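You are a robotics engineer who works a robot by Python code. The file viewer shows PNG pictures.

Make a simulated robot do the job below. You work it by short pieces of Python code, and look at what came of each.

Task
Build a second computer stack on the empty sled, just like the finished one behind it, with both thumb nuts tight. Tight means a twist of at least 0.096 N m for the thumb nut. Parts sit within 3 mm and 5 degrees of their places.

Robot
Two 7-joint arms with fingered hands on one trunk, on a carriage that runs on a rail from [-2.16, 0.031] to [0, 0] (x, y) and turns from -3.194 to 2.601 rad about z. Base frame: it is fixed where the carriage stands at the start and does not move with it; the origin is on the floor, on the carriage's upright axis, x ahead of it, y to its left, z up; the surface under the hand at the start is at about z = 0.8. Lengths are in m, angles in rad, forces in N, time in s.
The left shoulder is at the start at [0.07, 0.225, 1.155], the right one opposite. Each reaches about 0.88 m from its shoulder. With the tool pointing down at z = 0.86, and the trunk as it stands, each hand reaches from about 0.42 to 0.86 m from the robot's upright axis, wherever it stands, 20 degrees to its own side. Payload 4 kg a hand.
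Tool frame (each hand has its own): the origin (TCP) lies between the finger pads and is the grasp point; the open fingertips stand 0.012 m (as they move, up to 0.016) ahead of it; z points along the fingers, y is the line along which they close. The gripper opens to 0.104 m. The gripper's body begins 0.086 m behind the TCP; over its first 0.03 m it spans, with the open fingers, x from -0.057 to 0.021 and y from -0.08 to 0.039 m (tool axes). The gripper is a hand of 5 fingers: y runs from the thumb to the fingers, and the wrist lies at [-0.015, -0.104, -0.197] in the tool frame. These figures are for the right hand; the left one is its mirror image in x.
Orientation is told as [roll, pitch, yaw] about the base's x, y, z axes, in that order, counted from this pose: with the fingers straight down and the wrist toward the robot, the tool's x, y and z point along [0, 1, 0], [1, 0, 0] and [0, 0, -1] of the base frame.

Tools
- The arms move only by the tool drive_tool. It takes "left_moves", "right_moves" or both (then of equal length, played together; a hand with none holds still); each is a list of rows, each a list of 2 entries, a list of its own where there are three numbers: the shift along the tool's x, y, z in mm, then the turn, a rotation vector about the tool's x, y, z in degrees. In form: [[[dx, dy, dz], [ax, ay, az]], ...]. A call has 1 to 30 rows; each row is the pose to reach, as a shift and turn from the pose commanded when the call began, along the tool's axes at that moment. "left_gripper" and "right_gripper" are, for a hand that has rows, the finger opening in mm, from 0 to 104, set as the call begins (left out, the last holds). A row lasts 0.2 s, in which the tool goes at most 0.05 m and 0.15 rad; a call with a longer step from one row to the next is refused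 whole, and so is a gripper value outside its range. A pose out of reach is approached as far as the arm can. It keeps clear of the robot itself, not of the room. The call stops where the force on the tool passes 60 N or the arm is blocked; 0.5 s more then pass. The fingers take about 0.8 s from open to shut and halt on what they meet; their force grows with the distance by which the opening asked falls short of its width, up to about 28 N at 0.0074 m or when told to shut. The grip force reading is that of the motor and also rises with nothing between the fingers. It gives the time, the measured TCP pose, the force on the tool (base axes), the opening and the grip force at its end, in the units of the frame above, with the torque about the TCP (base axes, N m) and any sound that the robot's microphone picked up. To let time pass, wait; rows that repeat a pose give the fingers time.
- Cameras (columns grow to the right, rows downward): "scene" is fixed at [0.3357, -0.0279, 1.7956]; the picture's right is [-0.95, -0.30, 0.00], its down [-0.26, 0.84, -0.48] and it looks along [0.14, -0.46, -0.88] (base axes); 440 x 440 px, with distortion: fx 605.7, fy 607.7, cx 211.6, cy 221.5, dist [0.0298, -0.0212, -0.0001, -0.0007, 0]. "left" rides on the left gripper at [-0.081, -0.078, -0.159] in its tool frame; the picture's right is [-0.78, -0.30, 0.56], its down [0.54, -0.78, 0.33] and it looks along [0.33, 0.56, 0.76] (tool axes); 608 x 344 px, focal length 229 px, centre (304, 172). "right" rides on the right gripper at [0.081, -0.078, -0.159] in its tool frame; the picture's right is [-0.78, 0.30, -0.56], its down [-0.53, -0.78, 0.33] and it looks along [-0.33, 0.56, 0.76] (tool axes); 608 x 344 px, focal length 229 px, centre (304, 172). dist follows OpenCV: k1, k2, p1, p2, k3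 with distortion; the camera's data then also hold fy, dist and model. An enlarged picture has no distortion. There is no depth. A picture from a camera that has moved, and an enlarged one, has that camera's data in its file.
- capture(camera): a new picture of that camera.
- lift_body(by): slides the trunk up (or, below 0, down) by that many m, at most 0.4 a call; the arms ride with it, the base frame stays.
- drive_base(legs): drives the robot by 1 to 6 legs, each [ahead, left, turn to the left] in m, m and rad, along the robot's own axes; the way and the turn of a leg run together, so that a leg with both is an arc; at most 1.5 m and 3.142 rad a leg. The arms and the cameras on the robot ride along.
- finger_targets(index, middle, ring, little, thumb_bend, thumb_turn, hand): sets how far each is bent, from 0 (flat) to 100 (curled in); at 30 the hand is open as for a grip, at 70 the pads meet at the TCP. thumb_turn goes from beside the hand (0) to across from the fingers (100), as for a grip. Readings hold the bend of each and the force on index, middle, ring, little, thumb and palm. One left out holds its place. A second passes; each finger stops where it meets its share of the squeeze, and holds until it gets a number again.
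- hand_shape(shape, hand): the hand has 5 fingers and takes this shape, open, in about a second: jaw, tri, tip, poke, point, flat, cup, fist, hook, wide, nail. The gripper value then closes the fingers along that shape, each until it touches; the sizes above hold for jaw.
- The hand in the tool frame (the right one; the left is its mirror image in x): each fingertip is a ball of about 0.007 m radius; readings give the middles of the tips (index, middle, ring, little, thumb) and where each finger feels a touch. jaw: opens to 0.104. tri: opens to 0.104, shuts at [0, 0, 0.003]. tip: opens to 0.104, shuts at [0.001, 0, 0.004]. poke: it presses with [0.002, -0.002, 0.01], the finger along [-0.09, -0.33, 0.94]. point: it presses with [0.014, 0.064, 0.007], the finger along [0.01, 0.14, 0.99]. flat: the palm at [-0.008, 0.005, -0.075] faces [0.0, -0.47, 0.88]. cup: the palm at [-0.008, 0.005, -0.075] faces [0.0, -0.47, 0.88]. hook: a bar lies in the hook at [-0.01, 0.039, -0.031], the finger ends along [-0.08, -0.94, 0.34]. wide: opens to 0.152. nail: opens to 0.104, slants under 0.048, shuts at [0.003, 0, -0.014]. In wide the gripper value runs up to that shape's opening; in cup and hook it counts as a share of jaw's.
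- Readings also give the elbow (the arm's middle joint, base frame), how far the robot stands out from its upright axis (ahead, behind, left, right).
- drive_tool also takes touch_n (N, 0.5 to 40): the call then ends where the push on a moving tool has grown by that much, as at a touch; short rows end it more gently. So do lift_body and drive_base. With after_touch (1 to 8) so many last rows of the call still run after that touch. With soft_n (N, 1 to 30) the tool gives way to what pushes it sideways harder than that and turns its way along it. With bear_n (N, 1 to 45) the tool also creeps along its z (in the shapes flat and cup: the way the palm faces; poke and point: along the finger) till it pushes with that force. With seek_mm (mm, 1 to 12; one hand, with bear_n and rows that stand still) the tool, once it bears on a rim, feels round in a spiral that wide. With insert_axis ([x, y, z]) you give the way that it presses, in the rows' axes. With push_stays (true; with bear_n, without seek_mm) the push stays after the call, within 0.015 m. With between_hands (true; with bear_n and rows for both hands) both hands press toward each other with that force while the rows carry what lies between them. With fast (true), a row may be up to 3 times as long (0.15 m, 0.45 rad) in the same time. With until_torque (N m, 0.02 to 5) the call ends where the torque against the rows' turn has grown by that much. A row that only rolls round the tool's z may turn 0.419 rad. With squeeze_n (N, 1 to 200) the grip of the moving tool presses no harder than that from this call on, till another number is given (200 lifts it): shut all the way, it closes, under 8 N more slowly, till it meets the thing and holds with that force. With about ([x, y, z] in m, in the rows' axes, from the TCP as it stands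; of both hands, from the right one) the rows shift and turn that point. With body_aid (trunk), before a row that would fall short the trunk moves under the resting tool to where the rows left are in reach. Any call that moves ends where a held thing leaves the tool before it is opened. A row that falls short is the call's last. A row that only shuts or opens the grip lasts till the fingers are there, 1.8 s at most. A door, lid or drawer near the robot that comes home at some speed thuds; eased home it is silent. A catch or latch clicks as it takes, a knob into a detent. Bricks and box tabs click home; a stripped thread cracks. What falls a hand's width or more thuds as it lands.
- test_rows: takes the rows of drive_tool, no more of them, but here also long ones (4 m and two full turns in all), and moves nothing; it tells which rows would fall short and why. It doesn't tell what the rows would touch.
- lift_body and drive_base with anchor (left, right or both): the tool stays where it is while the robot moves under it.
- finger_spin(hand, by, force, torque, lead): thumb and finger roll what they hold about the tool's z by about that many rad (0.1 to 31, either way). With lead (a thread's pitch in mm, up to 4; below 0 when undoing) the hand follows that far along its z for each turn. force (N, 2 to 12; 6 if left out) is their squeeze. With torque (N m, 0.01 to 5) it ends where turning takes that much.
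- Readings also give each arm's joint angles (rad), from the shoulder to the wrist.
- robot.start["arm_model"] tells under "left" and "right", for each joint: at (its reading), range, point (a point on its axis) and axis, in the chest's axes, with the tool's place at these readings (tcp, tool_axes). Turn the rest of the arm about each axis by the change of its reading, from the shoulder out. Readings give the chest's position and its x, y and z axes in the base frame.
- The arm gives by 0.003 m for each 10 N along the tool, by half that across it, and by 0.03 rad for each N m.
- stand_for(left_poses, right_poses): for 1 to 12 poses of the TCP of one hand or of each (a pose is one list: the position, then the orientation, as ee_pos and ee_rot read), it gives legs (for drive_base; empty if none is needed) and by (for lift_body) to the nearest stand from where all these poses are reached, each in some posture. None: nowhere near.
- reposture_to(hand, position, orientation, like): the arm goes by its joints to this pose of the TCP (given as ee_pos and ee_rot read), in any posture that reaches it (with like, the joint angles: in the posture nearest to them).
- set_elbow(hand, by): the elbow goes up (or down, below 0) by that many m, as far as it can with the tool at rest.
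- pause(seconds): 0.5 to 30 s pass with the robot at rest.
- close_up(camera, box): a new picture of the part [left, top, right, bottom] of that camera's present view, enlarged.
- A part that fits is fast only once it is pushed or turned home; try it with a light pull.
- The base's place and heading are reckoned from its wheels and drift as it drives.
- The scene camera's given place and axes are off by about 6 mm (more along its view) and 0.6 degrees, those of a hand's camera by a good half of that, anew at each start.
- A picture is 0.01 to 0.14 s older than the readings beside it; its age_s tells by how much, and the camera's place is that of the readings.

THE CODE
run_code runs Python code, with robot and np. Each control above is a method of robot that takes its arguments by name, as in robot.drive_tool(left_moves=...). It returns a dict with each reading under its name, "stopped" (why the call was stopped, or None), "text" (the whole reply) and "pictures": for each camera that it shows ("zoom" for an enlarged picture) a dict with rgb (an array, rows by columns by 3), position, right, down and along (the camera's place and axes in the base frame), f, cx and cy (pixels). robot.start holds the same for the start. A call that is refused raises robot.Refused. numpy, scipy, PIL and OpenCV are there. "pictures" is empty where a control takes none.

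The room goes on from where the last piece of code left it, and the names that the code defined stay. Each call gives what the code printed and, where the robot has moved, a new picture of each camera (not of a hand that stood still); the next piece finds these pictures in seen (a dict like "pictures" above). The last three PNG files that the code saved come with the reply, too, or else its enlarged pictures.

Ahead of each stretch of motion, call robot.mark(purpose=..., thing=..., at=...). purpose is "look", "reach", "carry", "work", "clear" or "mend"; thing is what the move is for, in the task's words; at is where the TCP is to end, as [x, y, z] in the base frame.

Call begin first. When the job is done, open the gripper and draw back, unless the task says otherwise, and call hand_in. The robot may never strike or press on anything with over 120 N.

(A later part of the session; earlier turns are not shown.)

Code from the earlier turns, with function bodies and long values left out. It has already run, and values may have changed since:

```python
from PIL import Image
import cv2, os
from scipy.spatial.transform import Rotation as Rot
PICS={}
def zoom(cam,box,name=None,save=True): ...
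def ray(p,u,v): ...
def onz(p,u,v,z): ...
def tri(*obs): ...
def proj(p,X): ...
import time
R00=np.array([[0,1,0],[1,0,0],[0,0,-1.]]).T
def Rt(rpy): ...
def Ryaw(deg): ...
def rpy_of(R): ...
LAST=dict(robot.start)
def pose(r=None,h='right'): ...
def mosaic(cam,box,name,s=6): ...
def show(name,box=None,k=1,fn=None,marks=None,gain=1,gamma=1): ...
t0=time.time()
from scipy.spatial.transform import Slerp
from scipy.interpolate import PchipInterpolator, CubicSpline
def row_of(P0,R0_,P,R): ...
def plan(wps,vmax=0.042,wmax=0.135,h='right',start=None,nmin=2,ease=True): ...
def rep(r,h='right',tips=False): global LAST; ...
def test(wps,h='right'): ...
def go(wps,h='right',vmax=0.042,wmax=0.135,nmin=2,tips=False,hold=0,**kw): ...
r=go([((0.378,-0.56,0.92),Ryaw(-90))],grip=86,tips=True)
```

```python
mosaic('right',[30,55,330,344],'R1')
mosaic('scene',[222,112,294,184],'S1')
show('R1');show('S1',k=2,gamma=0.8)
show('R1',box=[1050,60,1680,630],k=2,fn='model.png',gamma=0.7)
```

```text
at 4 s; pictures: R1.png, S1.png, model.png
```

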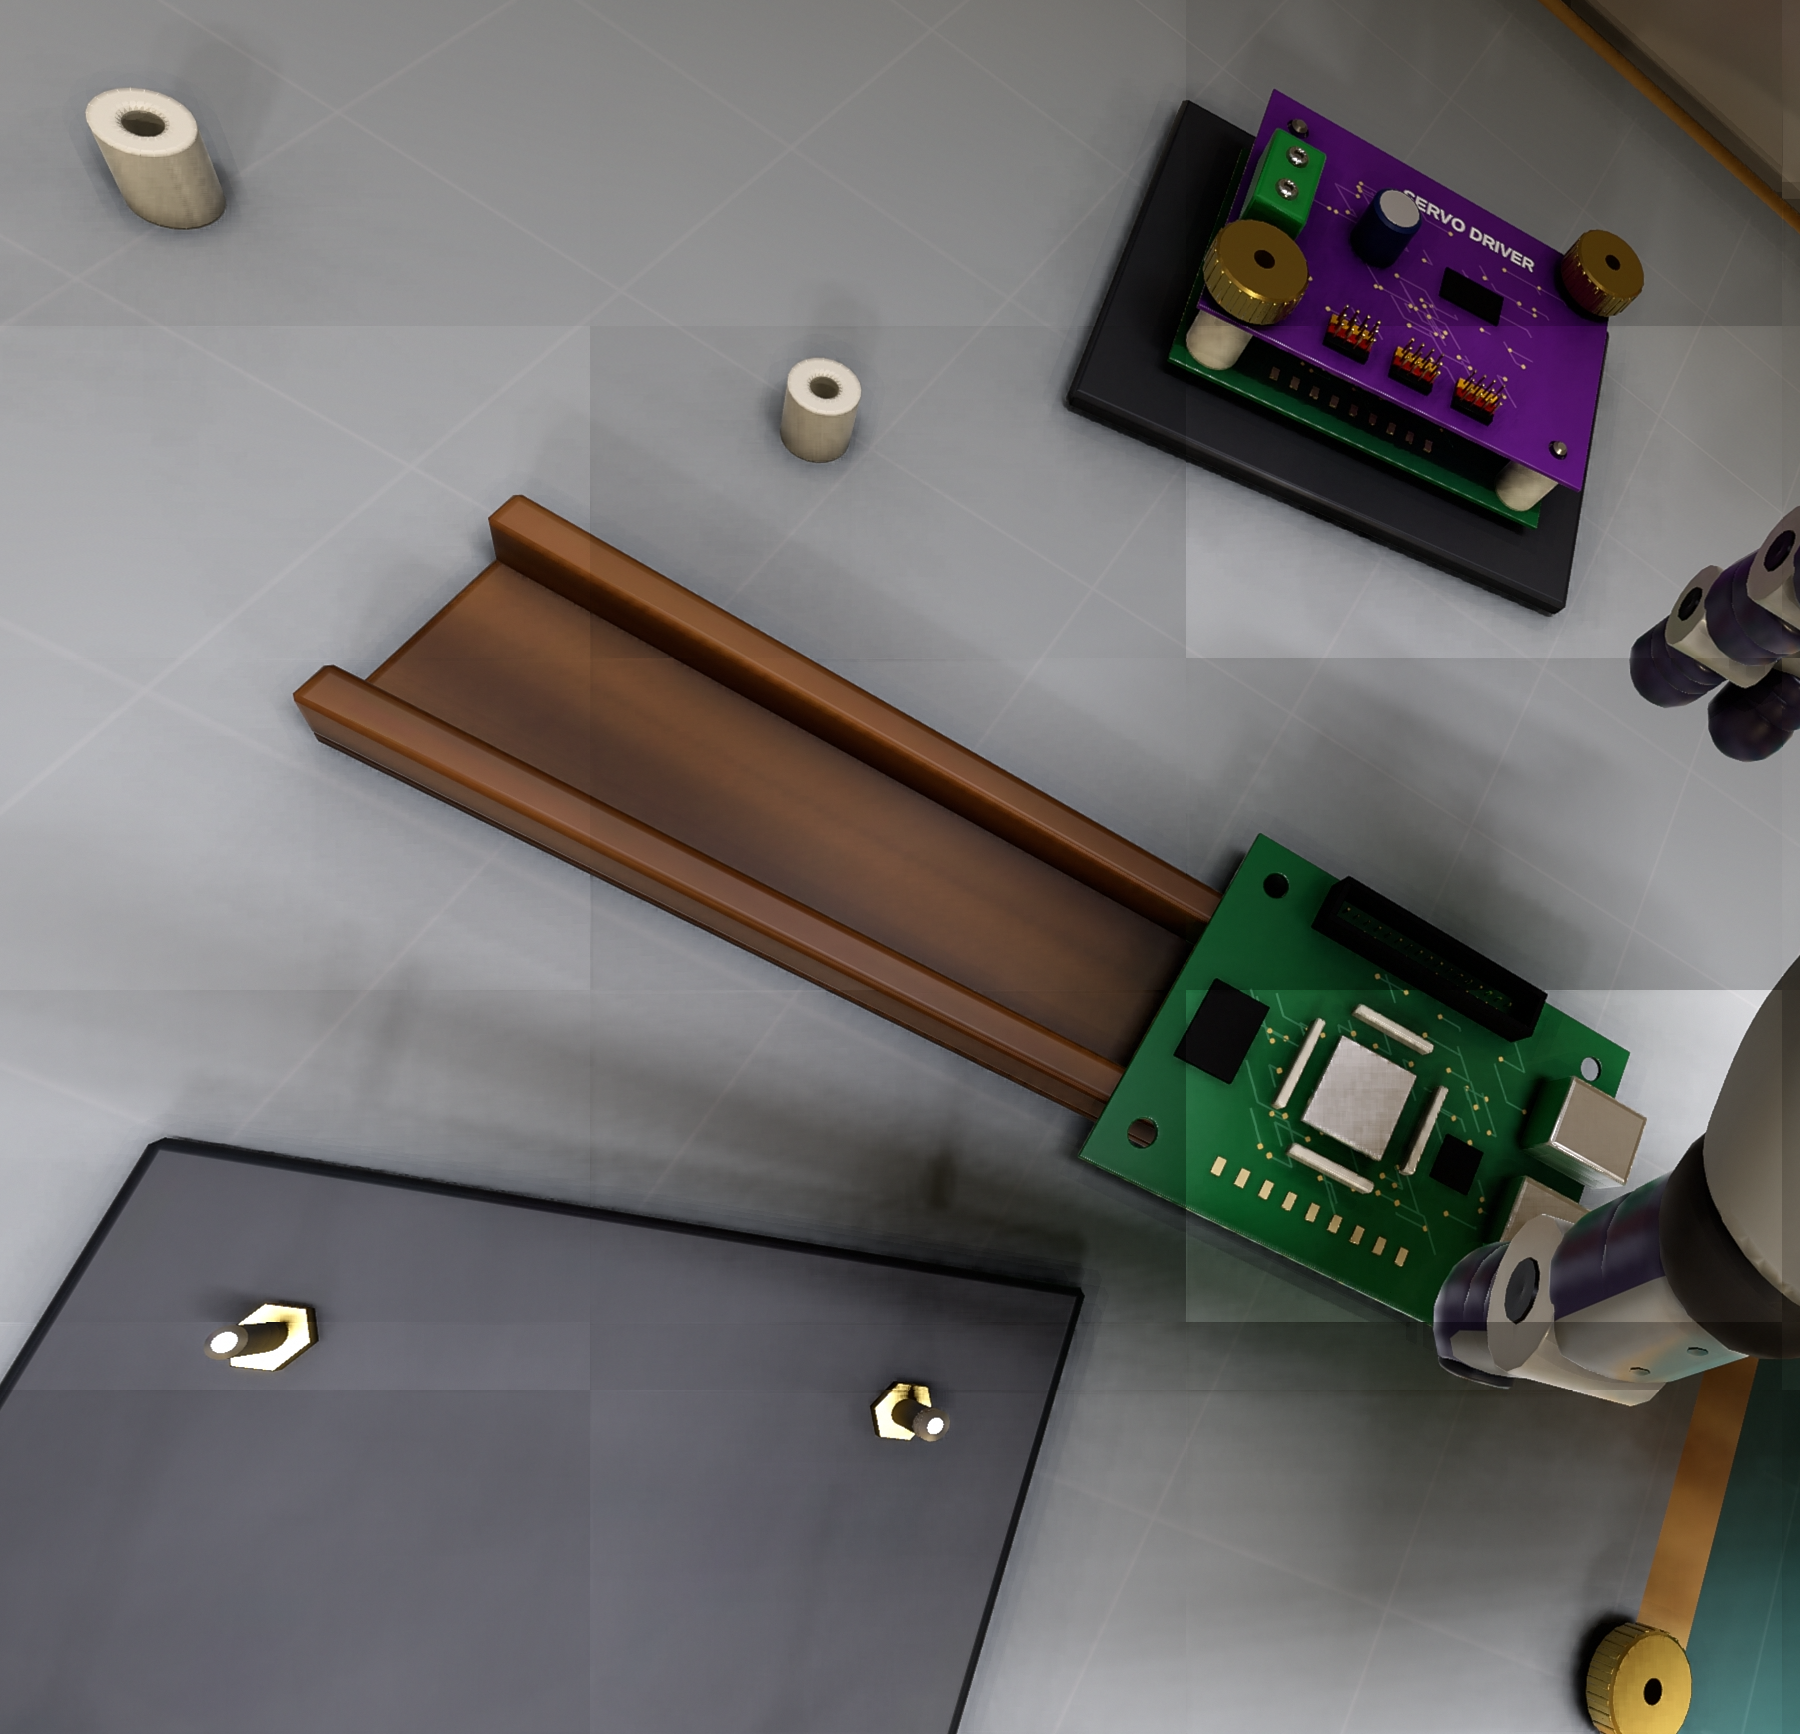

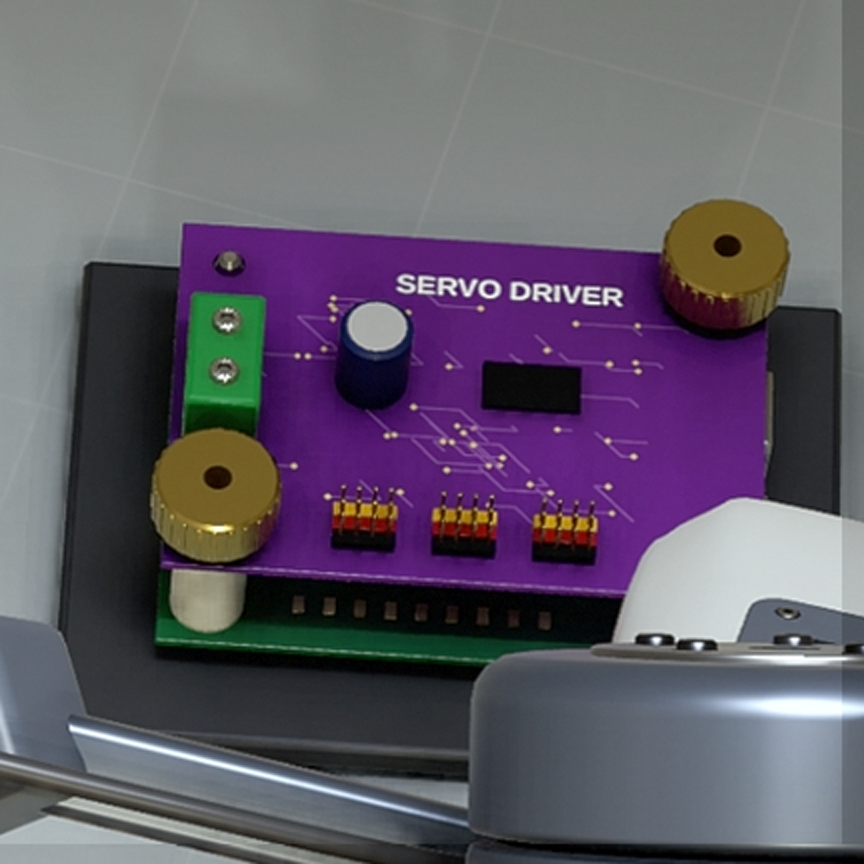

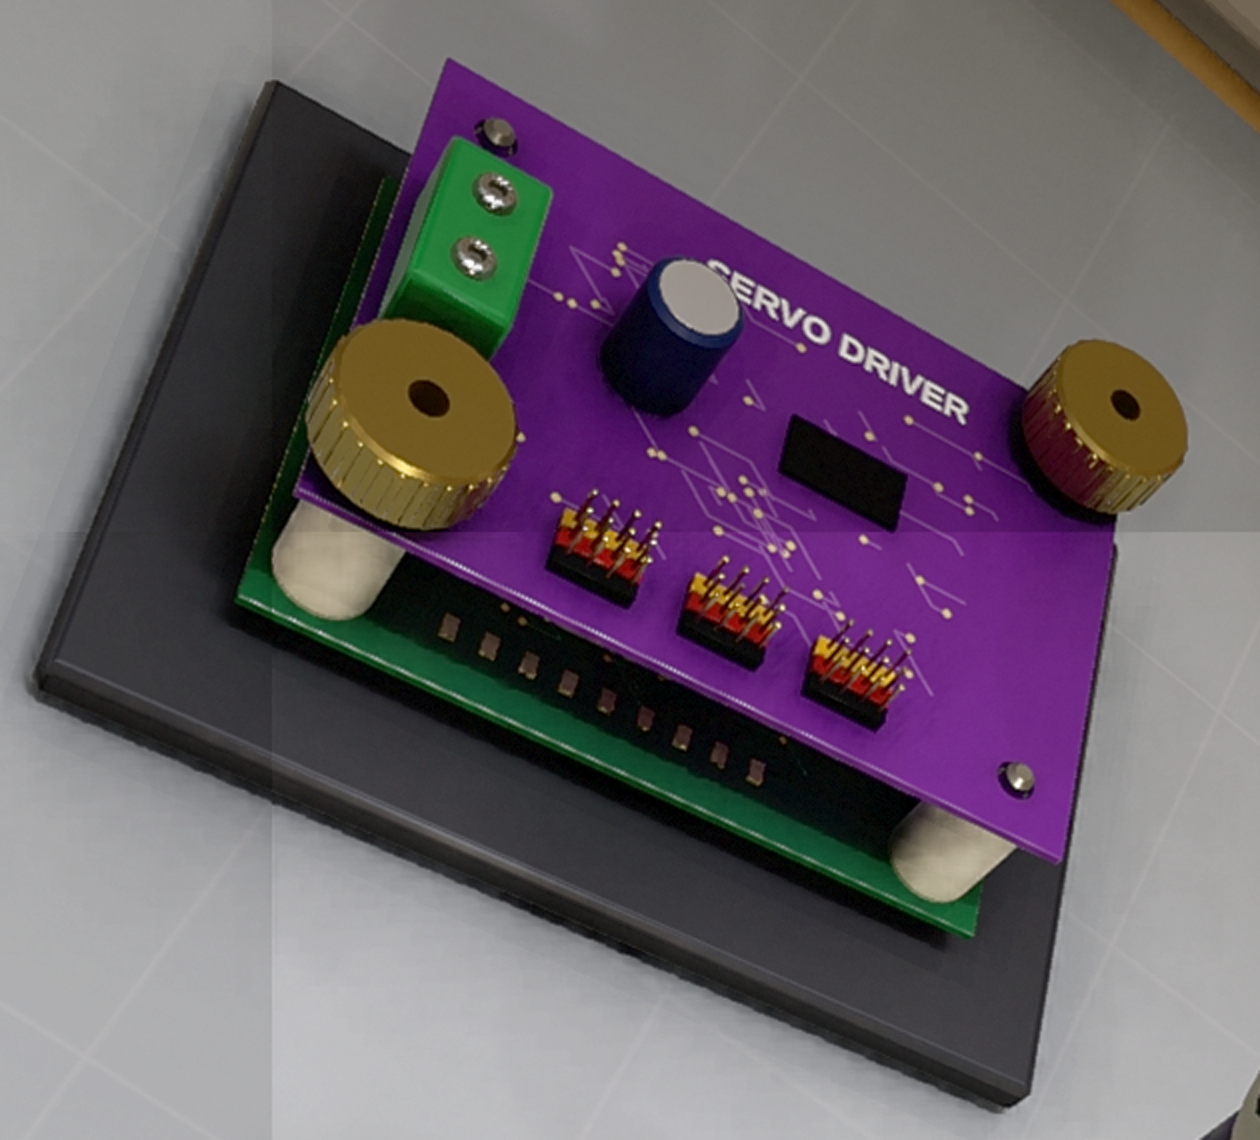

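```python
OBS={}
def add(pic,**kw):
    OBS.setdefault(pic,{}).update({k:np.array(v,float) for k,v in kw.items()})
add('S0',A=(644,565),B=(918,579),C=(905,752),D=(625,720),ga=(1046,331),gc=(1256,550),gd=(998,474),gA=(1028,304),gB=(1329,389),gC=(1277,581),gD=(968,491),
    s1=(416,112),s2=(320,224),s3=(718,126),s4=(601,1021),n1=(1064,1026),n2=(1423,769),pa=(205,441),pb=(408,580),pc=(298,683),pd=(91,539),cap=(286,563))
add('R0',A=(946,415),B=(896,645),C=(730,607),D=(806,365),gd=(987,749),gc=(878,1001),gD=(977,717),gC=(846,1018),gB=(1029,1097),
    s1=(1311,348),s2=(1236,265),s3=(1294,564),s4=(538,307),n1=(410,740),n2=(606,1185),mB=(1522,986),mC=(1396,968),pa=(1088,164),pb=(966,270),pc=(894,160),pd=(1026,60),cap=(987,169))
add('R1',A=(224,1342),B=(935,1425),ga=(1275,885),gb=(1591,1068),gd=(1142,1133),gA=(1260,833),gB=(1630,1052),gD=(1081,1155),s1=(143,123),s3=(824,387),n2=(1652,1691),mB=(1612,262),mD=(1264,259),mC=(1559,447),mA=(1299,125))
add('S1',mB=(363.5,122),mD=(108,238),mA=(114,129))
def sheet(pic,names=None,r=22,k=5,fn=None,pts=None,gamma=0.8,nc=7):
    q=PICS[pic]; pts=pts or OBS[pic]; names=names or list(pts)
    tiles=[]
    for n in names:
        u,v=pts[n]
        M=np.array([[k,0,(r-u)*k],[0,k,(r-v)*k]],float)
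        t=cv2.warpAffine(q['rgb'],M,(2*r*k+1,2*r*k+1),flags=cv2.INTER_CUBIC)
        t=((t/255.)**gamma*255).astype(np.uint8)
        c=r*k
        cv2.drawMarker(t,(c,c),(255,0,0),cv2.MARKER_CROSS,11,1)
        cv2.putText(t,n,(3,14),cv2.FONT_HERSHEY_SIMPLEX,.5,(0,255,255),1)
        tiles.append(t)
    while len(tiles)%nc and len(tiles)>nc: tiles.append(np.zeros_like(tiles[0]))
    im=np.vstack([np.hstack(tiles[i:i+nc]) for i in range(0,len(tiles),nc)])
    Image.fromarray(im).save(fn or 'sheet_'+pic+'.png')
sheet('S0');sheet('R0');sheet('R1')
```

```text
at 4 s; pictures: sheet_S0.png, sheet_R0.png, sheet_R1.png
```

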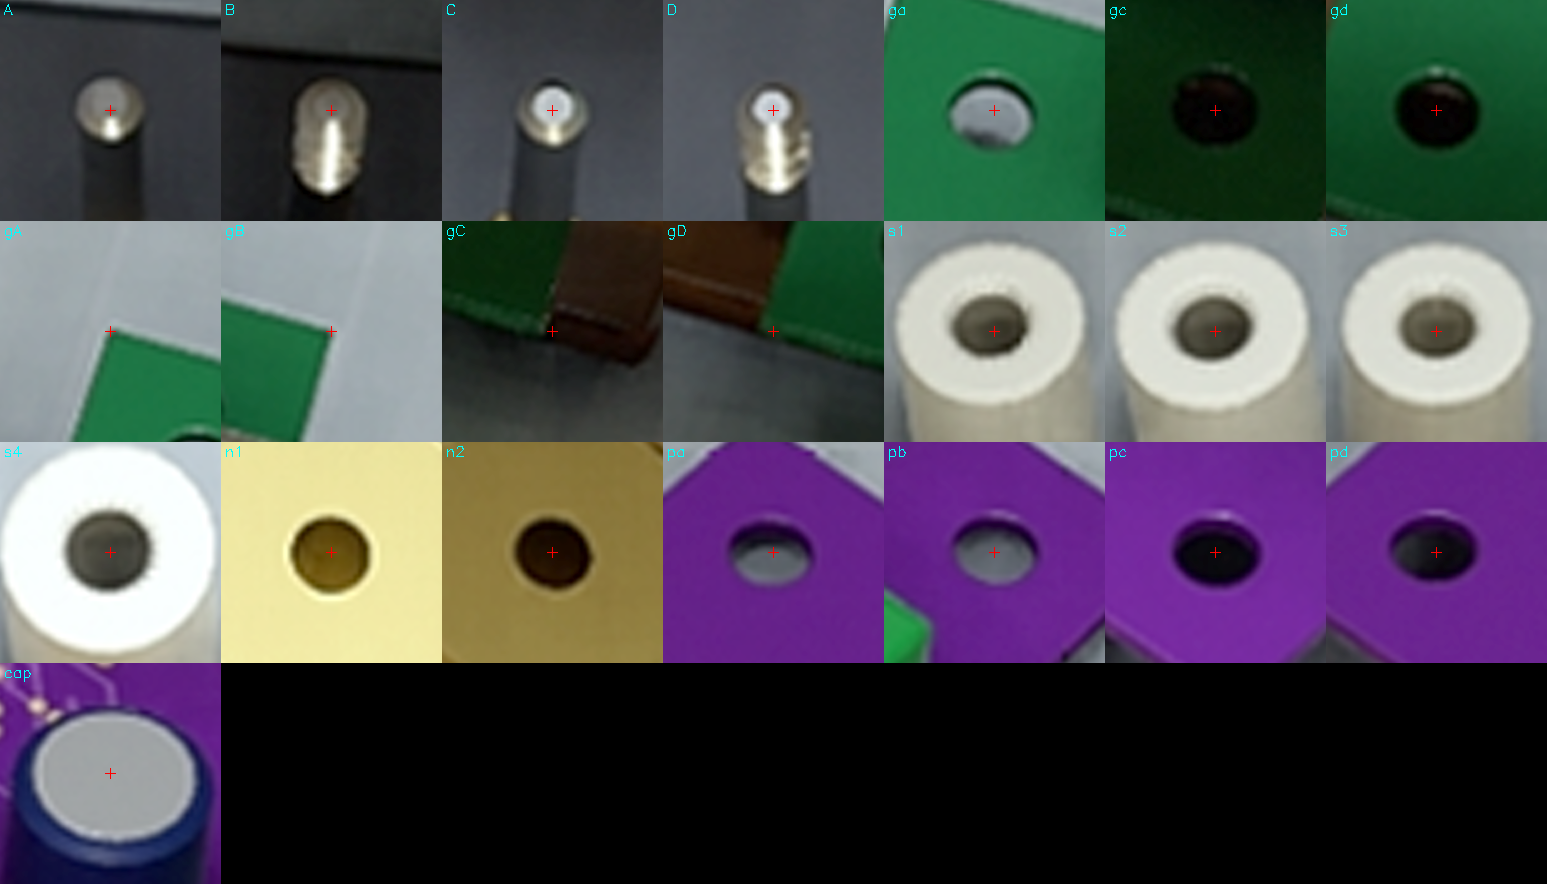

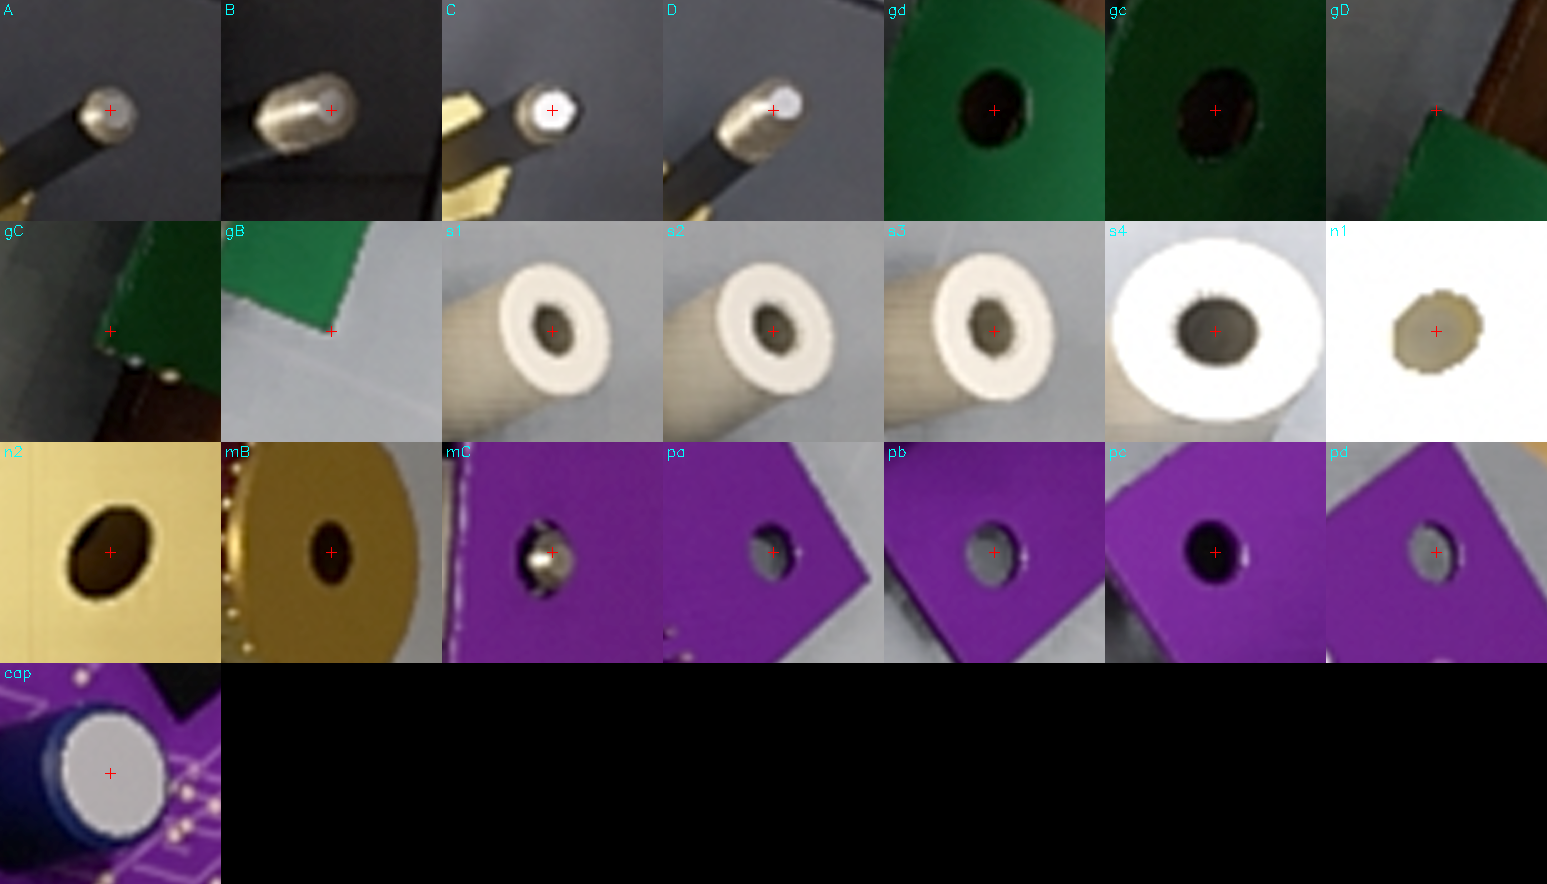

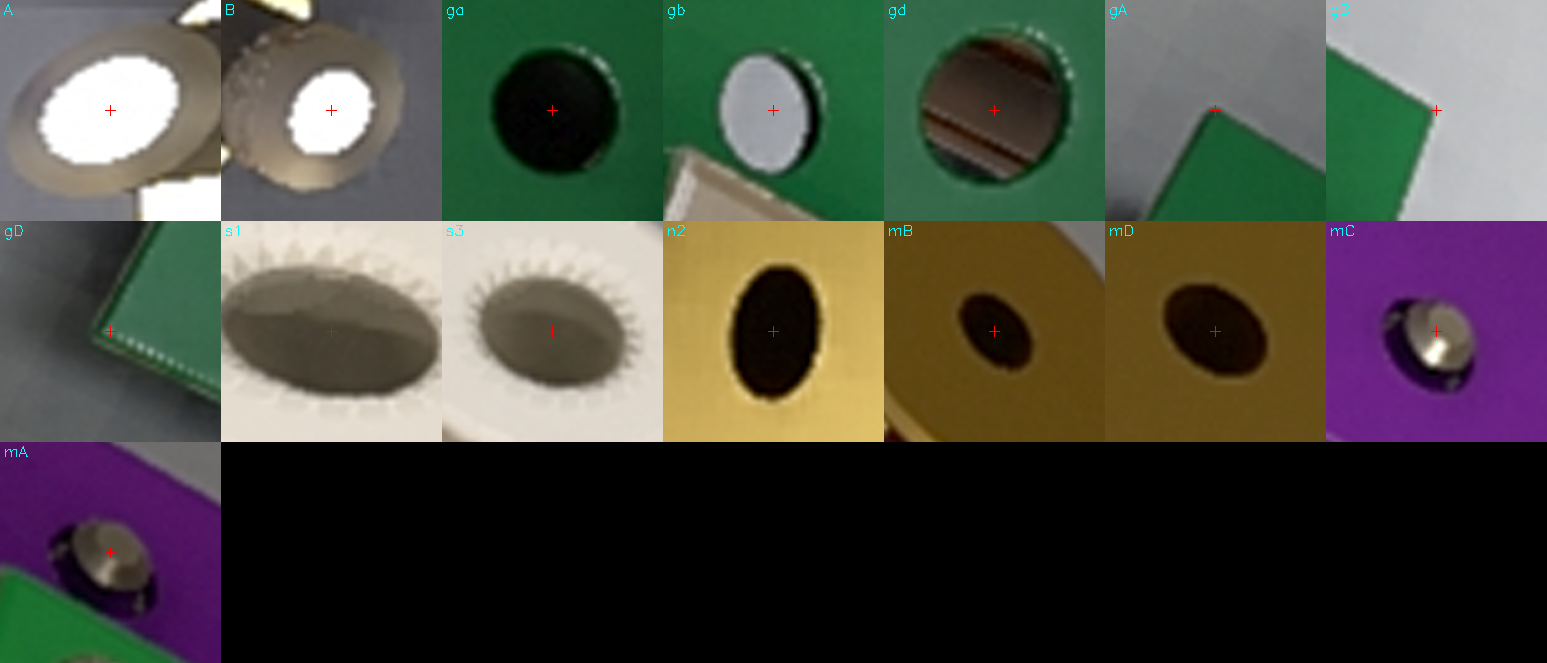

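```python
from scipy.optimize import least_squares
add('S0',A=(644,563.7),B=(917.7,577.7),C=(905,751),D=(624.8,719.6),s1=(415,111),s2=(319.4,223.4),s3=(718.2,125),s4=(600.6,1020.6),gC=(1276,579),gD=(967,489.5),cap=(287,563.6),ga=(1045.6,331.2),pa=(204.6,441.2),pb=(408.4,579.8),pc=(298.3,682.7),pd=(90.6,538.3))
add('R0',A=(946.4,415.4),B=(896.6,644.2),D=(808.3,363.6),mC=(1397.3,969.4),gC=(845,1020.5),s3=(1293.5,563.2),cap=(987.8,169.2),gc=(878.6,1001.4),s4=(538.4,307))
add('R1',mC=(1560.5,446.3),mA=(1300.3,124.3),A=(223.8,1342),ga=(1275.8,885),gb=(1590.6,1068.5),gd=(1142.3,1132.6))
def camR(q):
    R=np.array([q['right'],q['down'],q['along']]).T
    U,_,Vt=np.linalg.svd(R); return U@Vt
CAL={'scene':np.zeros(6),'right':np.zeros(6),'left':np.zeros(6)}
VIEW={}
def campose(q,cal,dv=None):
    R=camR(q); p=np.array(q['position'])+R@cal[:3]*1e-3; R=R@Rot.from_rotvec(cal[3:]*1e-3).as_matrix()
    if dv is not None:
        p=p+dv[:3]*1e-3; R=Rot.from_rotvec(dv[3:]*1e-3).as_matrix()@R
    return p,R
def C(name,view=True):
    q=PICS[name]; p,R=campose(q,CAL[q['cam']],VIEW.get(name) if view else None)
    o=dict(q); o.update(position=p,right=R[:,0],down=R[:,1],along=R[:,2]); return o
PT={}
SAMEZ=[['s1','s2','s3','s4'],['n1','n2'],['A','C','mA','mC'],['B','D'],['mB','mD'],['ga','gb','gc','gd','gA','gB','gC','gD']]
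EXTRA=[]
def ba(sp=0.3,sr=1.0,verbose=True,skip=()):
    pics=[p for p in OBS if p not in skip]
    cnt={}
    for p in pics:
        for n in OBS[p]: cnt.setdefault(n,[]).append(p)
    inz={n for g in SAMEZ for n in g}
    names=[n for n in cnt if len(cnt[n])>=2 or n in inz]
    for n in names:
        if n not in PT:
            PT[n]=tri(*[(C(p),*OBS[p][n]) for p in cnt[n]])[0] if len(cnt[n])>1 else onz(C(cnt[n][0]),*OBS[cnt[n][0]][n],0.81)
    hv=[p for p in pics if PICS[p]['cam']!='scene']
    idx={n:i for i,n in enumerate(names)}
    x0=np.r_[CAL['scene'],CAL['right'],np.concatenate([VIEW.get(p,np.zeros(6)) for p in hv]),np.array([PT[n] for n in names]).ravel()*1e3]
    o=12+6*len(hv)
    def res(x,det=False):
        X=x[o:].reshape(-1,3)*1e-3; out=[];D={}
        for p in pics:
            q=PICS[p]
            if q['cam']=='scene': c,R=campose(q,x[:6])
            else: i=hv.index(p); c,R=campose(q,x[6:12],x[12+6*i:18+6*i])
            ns=[n for n in OBS[p] if n in idx]
            if not ns: continue
            Y=(X[[idx[n] for n in ns]]-c)@R
            e=Y[:,:2]/Y[:,2:]*q['f']+[q['cx']-.5,q['cy']-.5]-np.array([OBS[p][n] for n in ns])
            out.append(e.ravel()/0.6); D[p]=dict(zip(ns,e))
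        out+= [x[:3]/6,x[3:6]/10,x[6:9]/3,x[9:12]/6]
        out.append((x[12:o].reshape(-1,6)/[sp,sp,sp,sr,sr,sr]).ravel())
        for g in SAMEZ:
            z=np.array([X[idx[n],2] for n in g if n in idx])*1e3
            if len(z)>1: out.append((z-z.mean())/0.1)
        for f in EXTRA: out.append(np.atleast_1d(f(lambda n:X[idx[n]],x)))
        return D if det else np.concatenate(out)
    s=least_squares(res,x0,loss='soft_l1',f_scale=2.5)
    x=s.x; CAL['scene']=x[:6]; CAL['right']=x[6:12]
    for i,p in enumerate(hv): VIEW[p]=x[12+6*i:18+6*i]
    sd=np.sqrt(np.diag(np.linalg.inv(s.jac.T@s.jac)))
    for n in names: PT[n]=x[o:].reshape(-1,3)[idx[n]]*1e-3
    print('cost',round(s.cost,1),'scene',CAL['scene'].round(2),'right',CAL['right'].round(2),'sd',sd[6:12].round(2))
    if verbose:
        for p in hv: print(p,VIEW[p].round(2))
        D=res(x,True)
        for p in D: print(p,'rms %.2f'%np.sqrt(np.mean(np.array(list(D[p].values()))**2)),{n:e.round(1).tolist() for n,e in D[p].items() if np.abs(e).max()>1.3})
        for n in names: print(n,(PT[n]*1e3).round(1),sd[o+3*idx[n]:o+3*idx[n]+3].round(1))
ba()
```

```text
cost 10.6 scene [-3.34  0.63  2.22  1.11  7.64 -4.75] right [-5.13 -0.42 -4.15 -3.14  1.83 -2.91] sd [1.93 1.27 2.47 2.89 1.98 3.87]
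R0 [-0.04  0.01 -0.02 -0.2  -0.1  -1.09]
R1 [ 0.03 -0.01  0.02  0.17 -0.09  1.09]
S0 rms 0.20 {}
R0 rms 0.20 {}
R1 rms 0.14 {}
S1 rms 0.23 {}
A [ 500.6 -461.2  832.1] [0.8 1.  3.5]
B [ 422.3 -478.4  837.9] [0.6 0.7 3.5]
C [ 411.1 -427.4  832.1] [0.7 0.7 3.5]
D [ 489.4 -410.2  837.9] [0.8 0.9 3.5]
ga [ 410.  -581.9  815.4] [0.7 0.7 3.5]
gc [ 330.4 -528.4  815.4] [0.5 0.5 3.5]
gd [ 410.7 -529.6  815.4] [0.6 0.7 3.5]
gA [ 417.7 -589.7  815.4] [0.8 0.8 3.5]
gB [ 321.8 -588.5  815.4] [0.7 0.6 3.5]
gC [ 322.5 -520.8  815.4] [0.5 0.5 3.5]
gD [ 418.4 -521.9  815.3] [0.6 0.7 3.5]
s1 [ 623.9 -600.8  811.9] [1.3 1.6 3.6]
s2 [ 638.3 -552.2  811.9] [1.2 1.6 3.6]
s3 [ 529.9 -625.1  811.9] [1.1 1.2 3.6]
s4 [ 471.3 -331.8  811.9] [1.  0.9 3.6]
n1 [ 346.9 -371.4  805.8] [0.8 0.6 3.5]
n2 [ 266.7 -478.6  805.8] [0.5 0.6 3.5]
pa [ 649.2 -476.3  796.2] [1.2 1.7 3.7]
pb [ 572.9 -450.6  796.6] [1.  1.3 3.7]
pc [ 588.9 -403.2  811. ] [1.1 1.4 3.7]
pd [ 665.1 -428.8  810.8] [1.3 1.8 3.7]
cap [ 603.6 -435.   819.5] [1.1 1.5 3.6]
mB [ 413.2 -758.7  843.3] [1.4 1.2 3.5]
mC [ 401.3 -707.6  832.1] [1.2 1.  3.5]
gb [ 329.7 -580.7  815.4] [0.7 0.6 3.5]
mD [ 479.4 -689.4  843.3] [1.2 1.2 3.5]
mA [ 491.3 -739.8  832.1] [1.4 1.3 3.5]
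at 4 s; pictures: none, as the robot has not moved
```

```python
def pj(q,X):
    X=np.atleast_2d(X); Y=(X-q['position'])@np.array([q['right'],q['down'],q['along']]).T
    return Y[:,:2]/Y[:,2:]*q['f']+[q['cx']-.5,q['cy']-.5]
def sphere_outline(q,X,r,n=36):
    d=X-q['position'];L=np.linalg.norm(d);d/=L
    a=np.cross(d,[0,0,1.]);a/=np.linalg.norm(a);b=np.cross(d,a)
    rr=r*np.sqrt(1-(r/L)**2);c=X-d*r*r/L
    t=np.linspace(0,2*np.pi,n,endpoint=False)
    return pj(q,c+rr*(np.outer(np.cos(t),a)+np.outer(np.sin(t),b)))
def overlay(name,box,k,sets,fn,gamma=0.7):
    q=PICS[name];l,t,r,b=[int(x) for x in box];l=max(l,0);t=max(t,0)
    im=((q['rgb'][t:b,l:r]/255.)**gamma*255).astype(np.uint8)
    im=cv2.resize(im,None,fx=k,fy=k,interpolation=cv2.INTER_CUBIC)
    cols=[(255,0,0),(0,255,255),(255,255,0),(0,255,0),(255,0,255)]
    for i,s in enumerate(sets):
        for u,v in s:
            cv2.circle(im,(int(round(((u-l+.5)*k-.5)*16)),int(round(((v-t+.5)*k-.5)*16))),20,cols[i%5],-1,cv2.LINE_AA,4)
    Image.fromarray(im).save(fn)
P,R=pose(); tips=np.array(LAST['right_fingertips'])
PICS['R1']['tips']=tips; PICS['R0']['tips']=np.array(robot.start['right_fingertips'])
q=C('R1',False)
o1=np.vstack([sphere_outline(q,P+R@tips[i],0.007) for i in (0,1,4)])
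o2=np.vstack([sphere_outline(PICS['R1'],P+R@tips[i],0.007) for i in (0,1,4)])
overlay('R1',[1560,540,1800,800],4,[o1,o2],'o1.png')
overlay('R1',[1380,1180,1700,1440],3,[o1,o2],'o2.png')
```

```text
at 4 s; pictures: o1.png, o2.png
```

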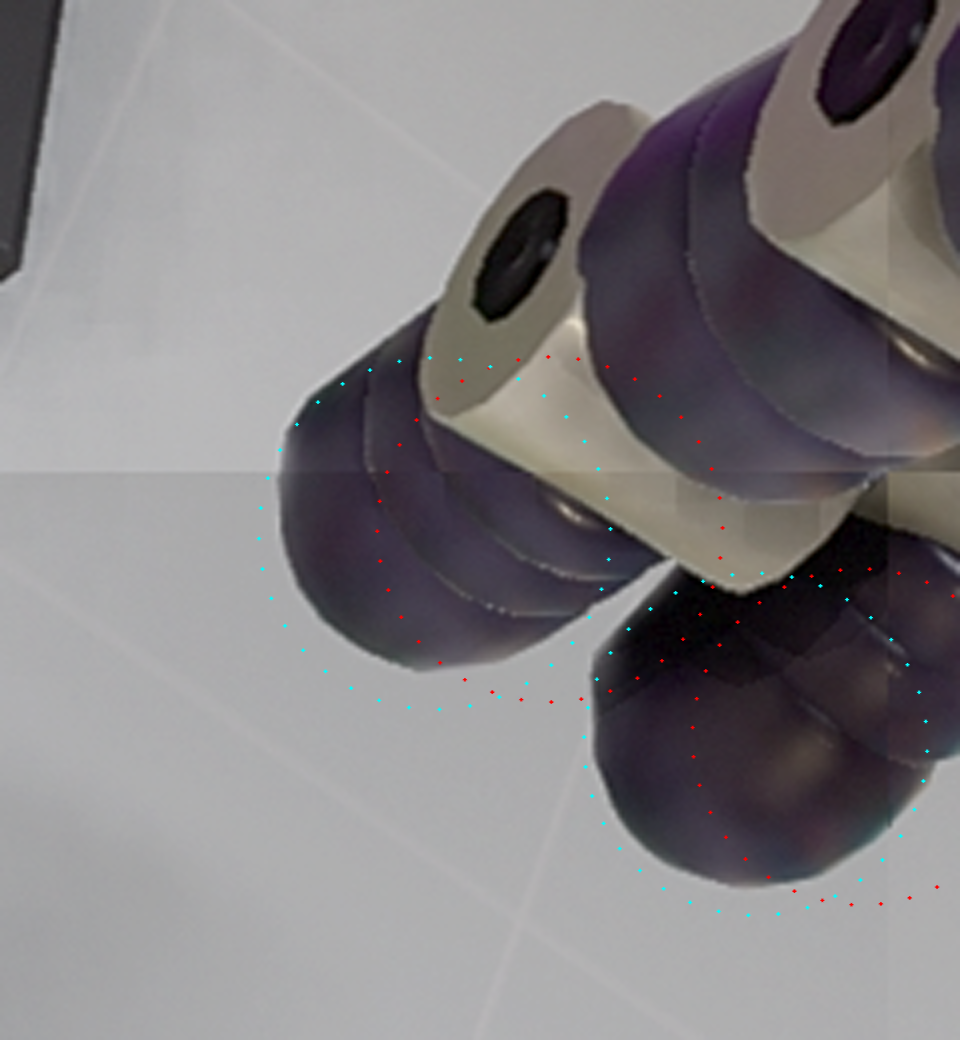

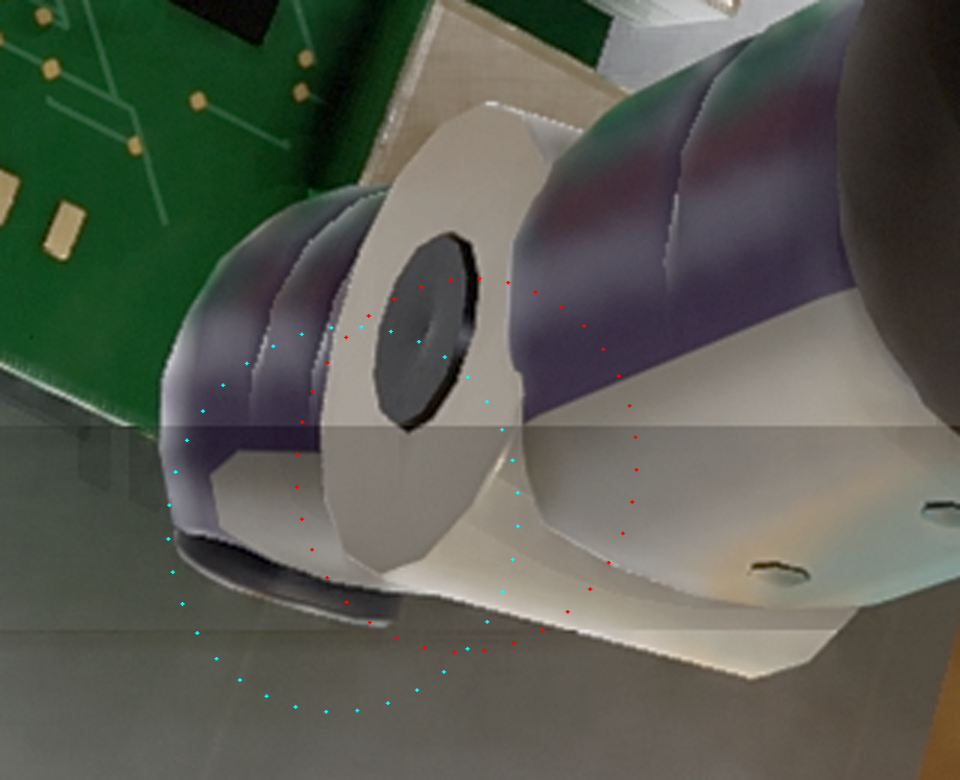

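```python
TIPOBS=[('R1',0,(1671,666),6),('R1',1,(1750,720),6),('R1',4,(1380+350/3,1180+430/3),14)]
def tipres(G,x):
    out=[]
    for name,i,uv,sd in TIPOBS:
        q=PICS[name];c,R=campose(q,x[6:12]);P,Rr=q['tcp']
        Y=(P+Rr@q['tips'][i]-c)@R
        out+=list((Y[:2]/Y[2]*q['f']+[q['cx']-.5,q['cy']-.5]-uv)/sd)
    return np.array(out)
EXTRA[:]=[tipres]
ba(sp=0.5,sr=1.5)
print(tipres(None,np.r_[CAL['scene'],CAL['right']]))
for nm,boxes in (('R0',[[1230,90,1530,340],[980,820,1230,1060]]),):
    q=C(nm,False);P,R=PICS[nm]['tcp'];tips=PICS[nm]['tips']
    o1=np.vstack([sphere_outline(q,P+R@tips[i],0.007) for i in range(5)])
    o2=np.vstack([sphere_outline(PICS[nm],P+R@tips[i],0.007) for i in range(5)])
    for j,b in enumerate(boxes): overlay(nm,b,3,[o1,o2],'o%d.png'%j)
```

```text
cost 13.8 scene [-3.43 -2.3   3.21  0.72  9.4  -2.07] right [-1.74 -0.92 -6.3  -5.18  2.64 -0.42] sd [0.72 0.78 1.35 2.82 2.06 3.67]
R0 [-0.23  0.42 -0.34  0.58  0.19 -0.93]
R1 [ 0.2  -0.4   0.35 -0.34  0.    1.43]
S0 rms 0.21 {}
R0 rms 0.22 {}
R1 rms 0.14 {}
S1 rms 0.23 {}
A [ 499.  -462.   837.5] [0.9 1.  1.7]
B [ 421.  -478.9  843.3] [0.7 0.8 1.7]
C [ 410.1 -428.2  837.5] [0.8 0.8 1.7]
D [ 488.1 -411.3  843.3] [1.  1.  1.7]
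ga [ 408.5 -581.8  820.8] [0.7 0.9 1.7]
gc [ 329.5 -528.4  820.8] [0.7 0.8 1.7]
gd [ 409.4 -529.8  820.8] [0.7 0.8 1.7]
gA [ 416.2 -589.6  820.8] [0.8 0.9 1.7]
gB [ 320.7 -588.1  820.8] [0.8 0.8 1.7]
gC [ 321.7 -520.8  820.8] [0.7 0.8 1.7]
gD [ 417.  -522.2  820.8] [0.7 0.8 1.7]
s1 [ 621.2 -601.2  817.4] [1.2 1.7 1.8]
s2 [ 635.7 -553.   817.4] [1.2 1.7 1.8]
s3 [ 527.6 -625.1  817.4] [1.  1.4 1.8]
s4 [ 470.3 -333.2  817.4] [1.2 1.  1.8]
n1 [ 346.4 -372.3  811.3] [0.9 0.8 1.7]
n2 [ 266.3 -478.6  811.3] [0.7 0.8 1.7]
pa [ 646.8 -477.5  801.8] [1.4 1.7 2.1]
pb [ 571.  -451.7  802.3] [1.2 1.4 2. ]
pc [ 587.  -404.6  816.6] [1.3 1.4 2. ]
pd [ 662.8 -430.3  816.3] [1.4 1.7 2. ]
cap [ 601.6 -436.3  825. ] [1.2 1.5 1.9]
mB [ 411.1 -757.8  848.5] [1.3 1.4 1.7]
mC [ 399.5 -706.8  837.5] [1.1 1.2 1.7]
gb [ 328.7 -580.4  820.8] [0.8 0.8 1.7]
mD [ 477.2 -689.   848.5] [1.1 1.3 1.7]
mA [ 488.9 -739.1  837.6] [1.3 1.5 1.7]
[0.5878 1.0492 0.364  0.5586 0.952  0.2306]
at 4 s; pictures: o0.png, o1.png
```

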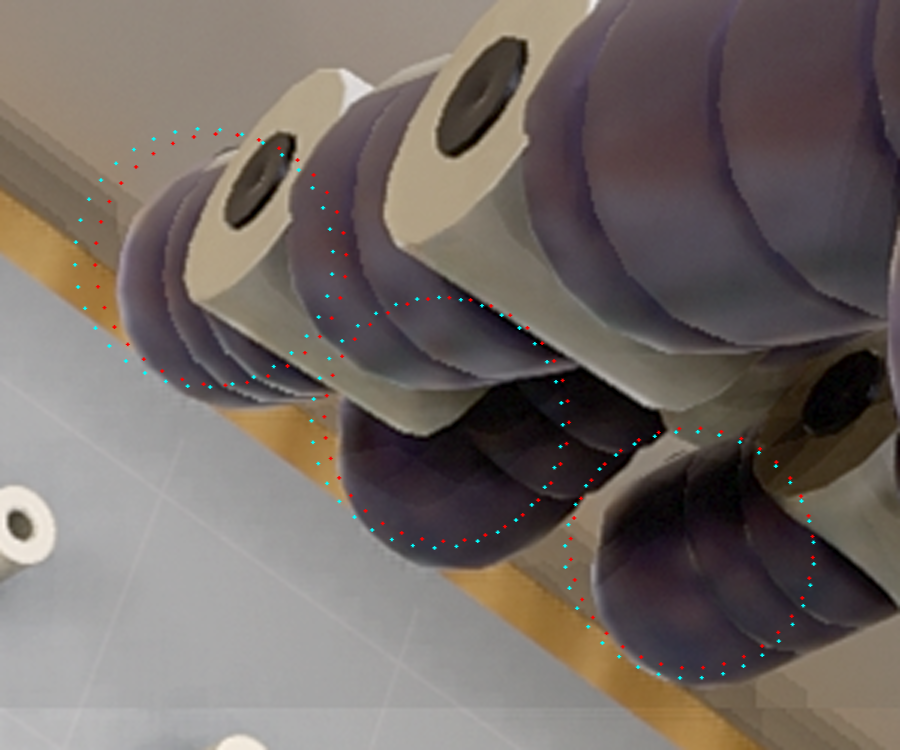

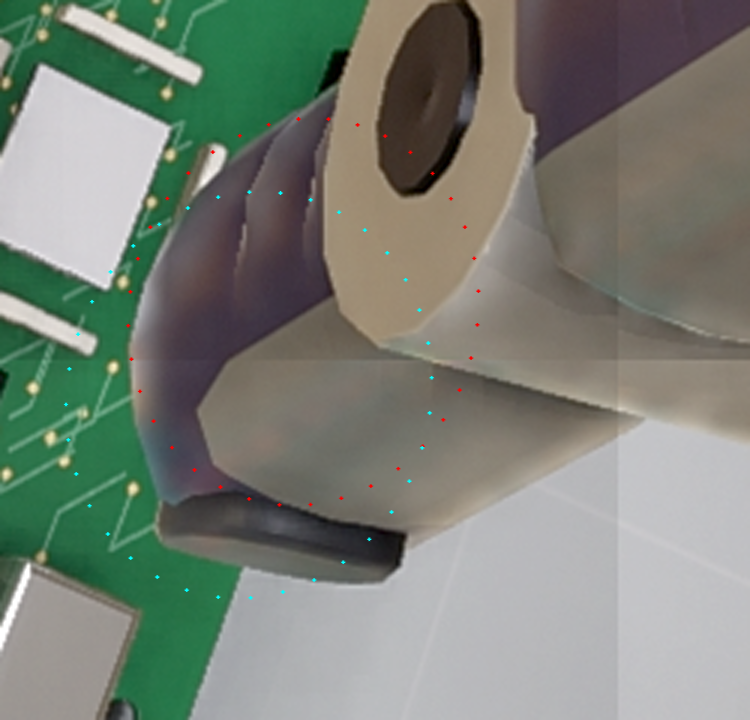

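```python
TIPOBS+=[('R0',0,(1230+243/3,90+283/3),7),('R0',1,(1230+462/3,90+447/3),7),('R0',2,(1230+715/3,90+565/3),7),('R0',4,(980+305/3,820+315/3),12)]
ba(sp=0.5,sr=1.5,verbose=False)
print(tipres(None,np.r_[CAL['scene'],CAL['right']]))
for n in ['A','B','C','D','ga','gb','gc','gd','s1','s3','n1','n2','mA','mB']: print(n,(PT[n]*1e3).round(1))
def T(**kw): 
    X,e=tri(*[(C(p),uv[0]+.5,uv[1]+.5) for p,uv in kw.items()]); return (X*1e3).round(1),e
def Z(p,u,v,z): return onz(C(p),u+.5,v+.5,z)
def hgt(p,u,v,xy):
    o,d=ray(C(p),u+.5,v+.5); t=((np.array(xy[:2])-o[:2])@d[:2])/(d[:2]@d[:2]); X=o+t*d
    return round(X[2]*1e3,1), round(np.linalg.norm(X[:2]-xy[:2])*1e3,1)
def circ(c,r,z=None,n=40):
    t=np.linspace(0,2*np.pi,n,endpoint=False);c=np.array(c,float)
    return np.c_[c[0]+r*np.cos(t),c[1]+r*np.sin(t),np.full(n,c[2] if z is None else z)]
print('model purple corners',T(R1=(1273,89),S1=(92,111.5)),T(R1=(1198,306),S1=(81,282)),T(R1=(1581,489),R0=(1377,992)))
print('model green corners',T(R1=(1169,357),S1=(78,320)),T(R1=(1538,525),R0=(1339,987)))
print('sled',T(R1=(160,1143),S0=(578,542),R0=(977,396)),T(R1=(1080,1296),S0=(993,577),R0=(898,738)))
q=C('R1')
s=PT['s3'];overlay('R1',[760,340,890,480],6,[pj(q,circ(s,0.006)),pj(q,circ(s,0.006,s[2]-0.018)),pj(q,circ(s,0.0023))],'o0.png')
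s=PT['A'];overlay('R1',[180,1270,360,1400],6,[pj(q,circ(s,0.001)),pj(q,circ(s,0.0045,s[2]-0.024)),pj(q,circ(s,0.002,s[2]-0.002))],'o1.png')
q=C('S0')
s=PT['A'];overlay('S0',[560,520,700,640],7,[pj(q,circ(s,0.001,n=8)),pj(q,circ(s,0.0045,s[2]-0.024)),pj(q,circ(s,0.0045,s[2]-0.030))],'o2.png',gamma=.5)
```

```text
cost 16.0 scene [-2.88 -1.79  1.96  0.95  8.28 -4.09] right [-2.12 -1.1  -6.55 -3.78  1.95 -2.26] sd [0.58 0.71 1.16 2.66 1.98 3.46]
[ 1.1287  1.5669  0.8668  1.0861  1.1593  0.4122 -0.6752 -0.7221 -0.3851 -0.9205 -0.7964 -0.4105  0.1888 -0.0223]
A [ 499.5 -461.6  837.1]
B [ 421.4 -478.7  842.9]
C [ 410.4 -427.9  837.1]
D [ 488.4 -410.9  842.9]
ga [ 409.1 -581.8  820.4]
gb [ 329.2 -580.5  820.4]
gc [ 329.9 -528.5  820.4]
gd [ 409.9 -529.7  820.4]
s1 [ 622.2 -600.8  817. ]
s3 [ 528.5 -624.9  817. ]
n1 [ 346.4 -372.1  810.8]
n2 [ 266.4 -478.8  810.8]
mA [ 490.  -739.2  837.1]
mB [ 412.1 -758.   848.1]
model purple corners (array([ 499.4, -745.8,  834.3]), [0.16, 0.16]) (array([ 484. , -680.2,  833.4]), [0.0, 0.0]) (array([ 390.6, -701.7,  835.1]), [0.09, 0.09])
model green corners (array([ 483.8, -679. ,  813.9]), [0.18, 0.18]) (array([ 390.6, -701.5,  813.4]), [0.6, 0.6])
sled (array([ 526.4, -477.3,  804.3]), [0.21, 0.15, 0.34]) (array([ 403.3, -503.6,  805.8]), [0.07, 0.39, 0.44])
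at 4 s; pictures: o0.png, o1.png, o2.png
```

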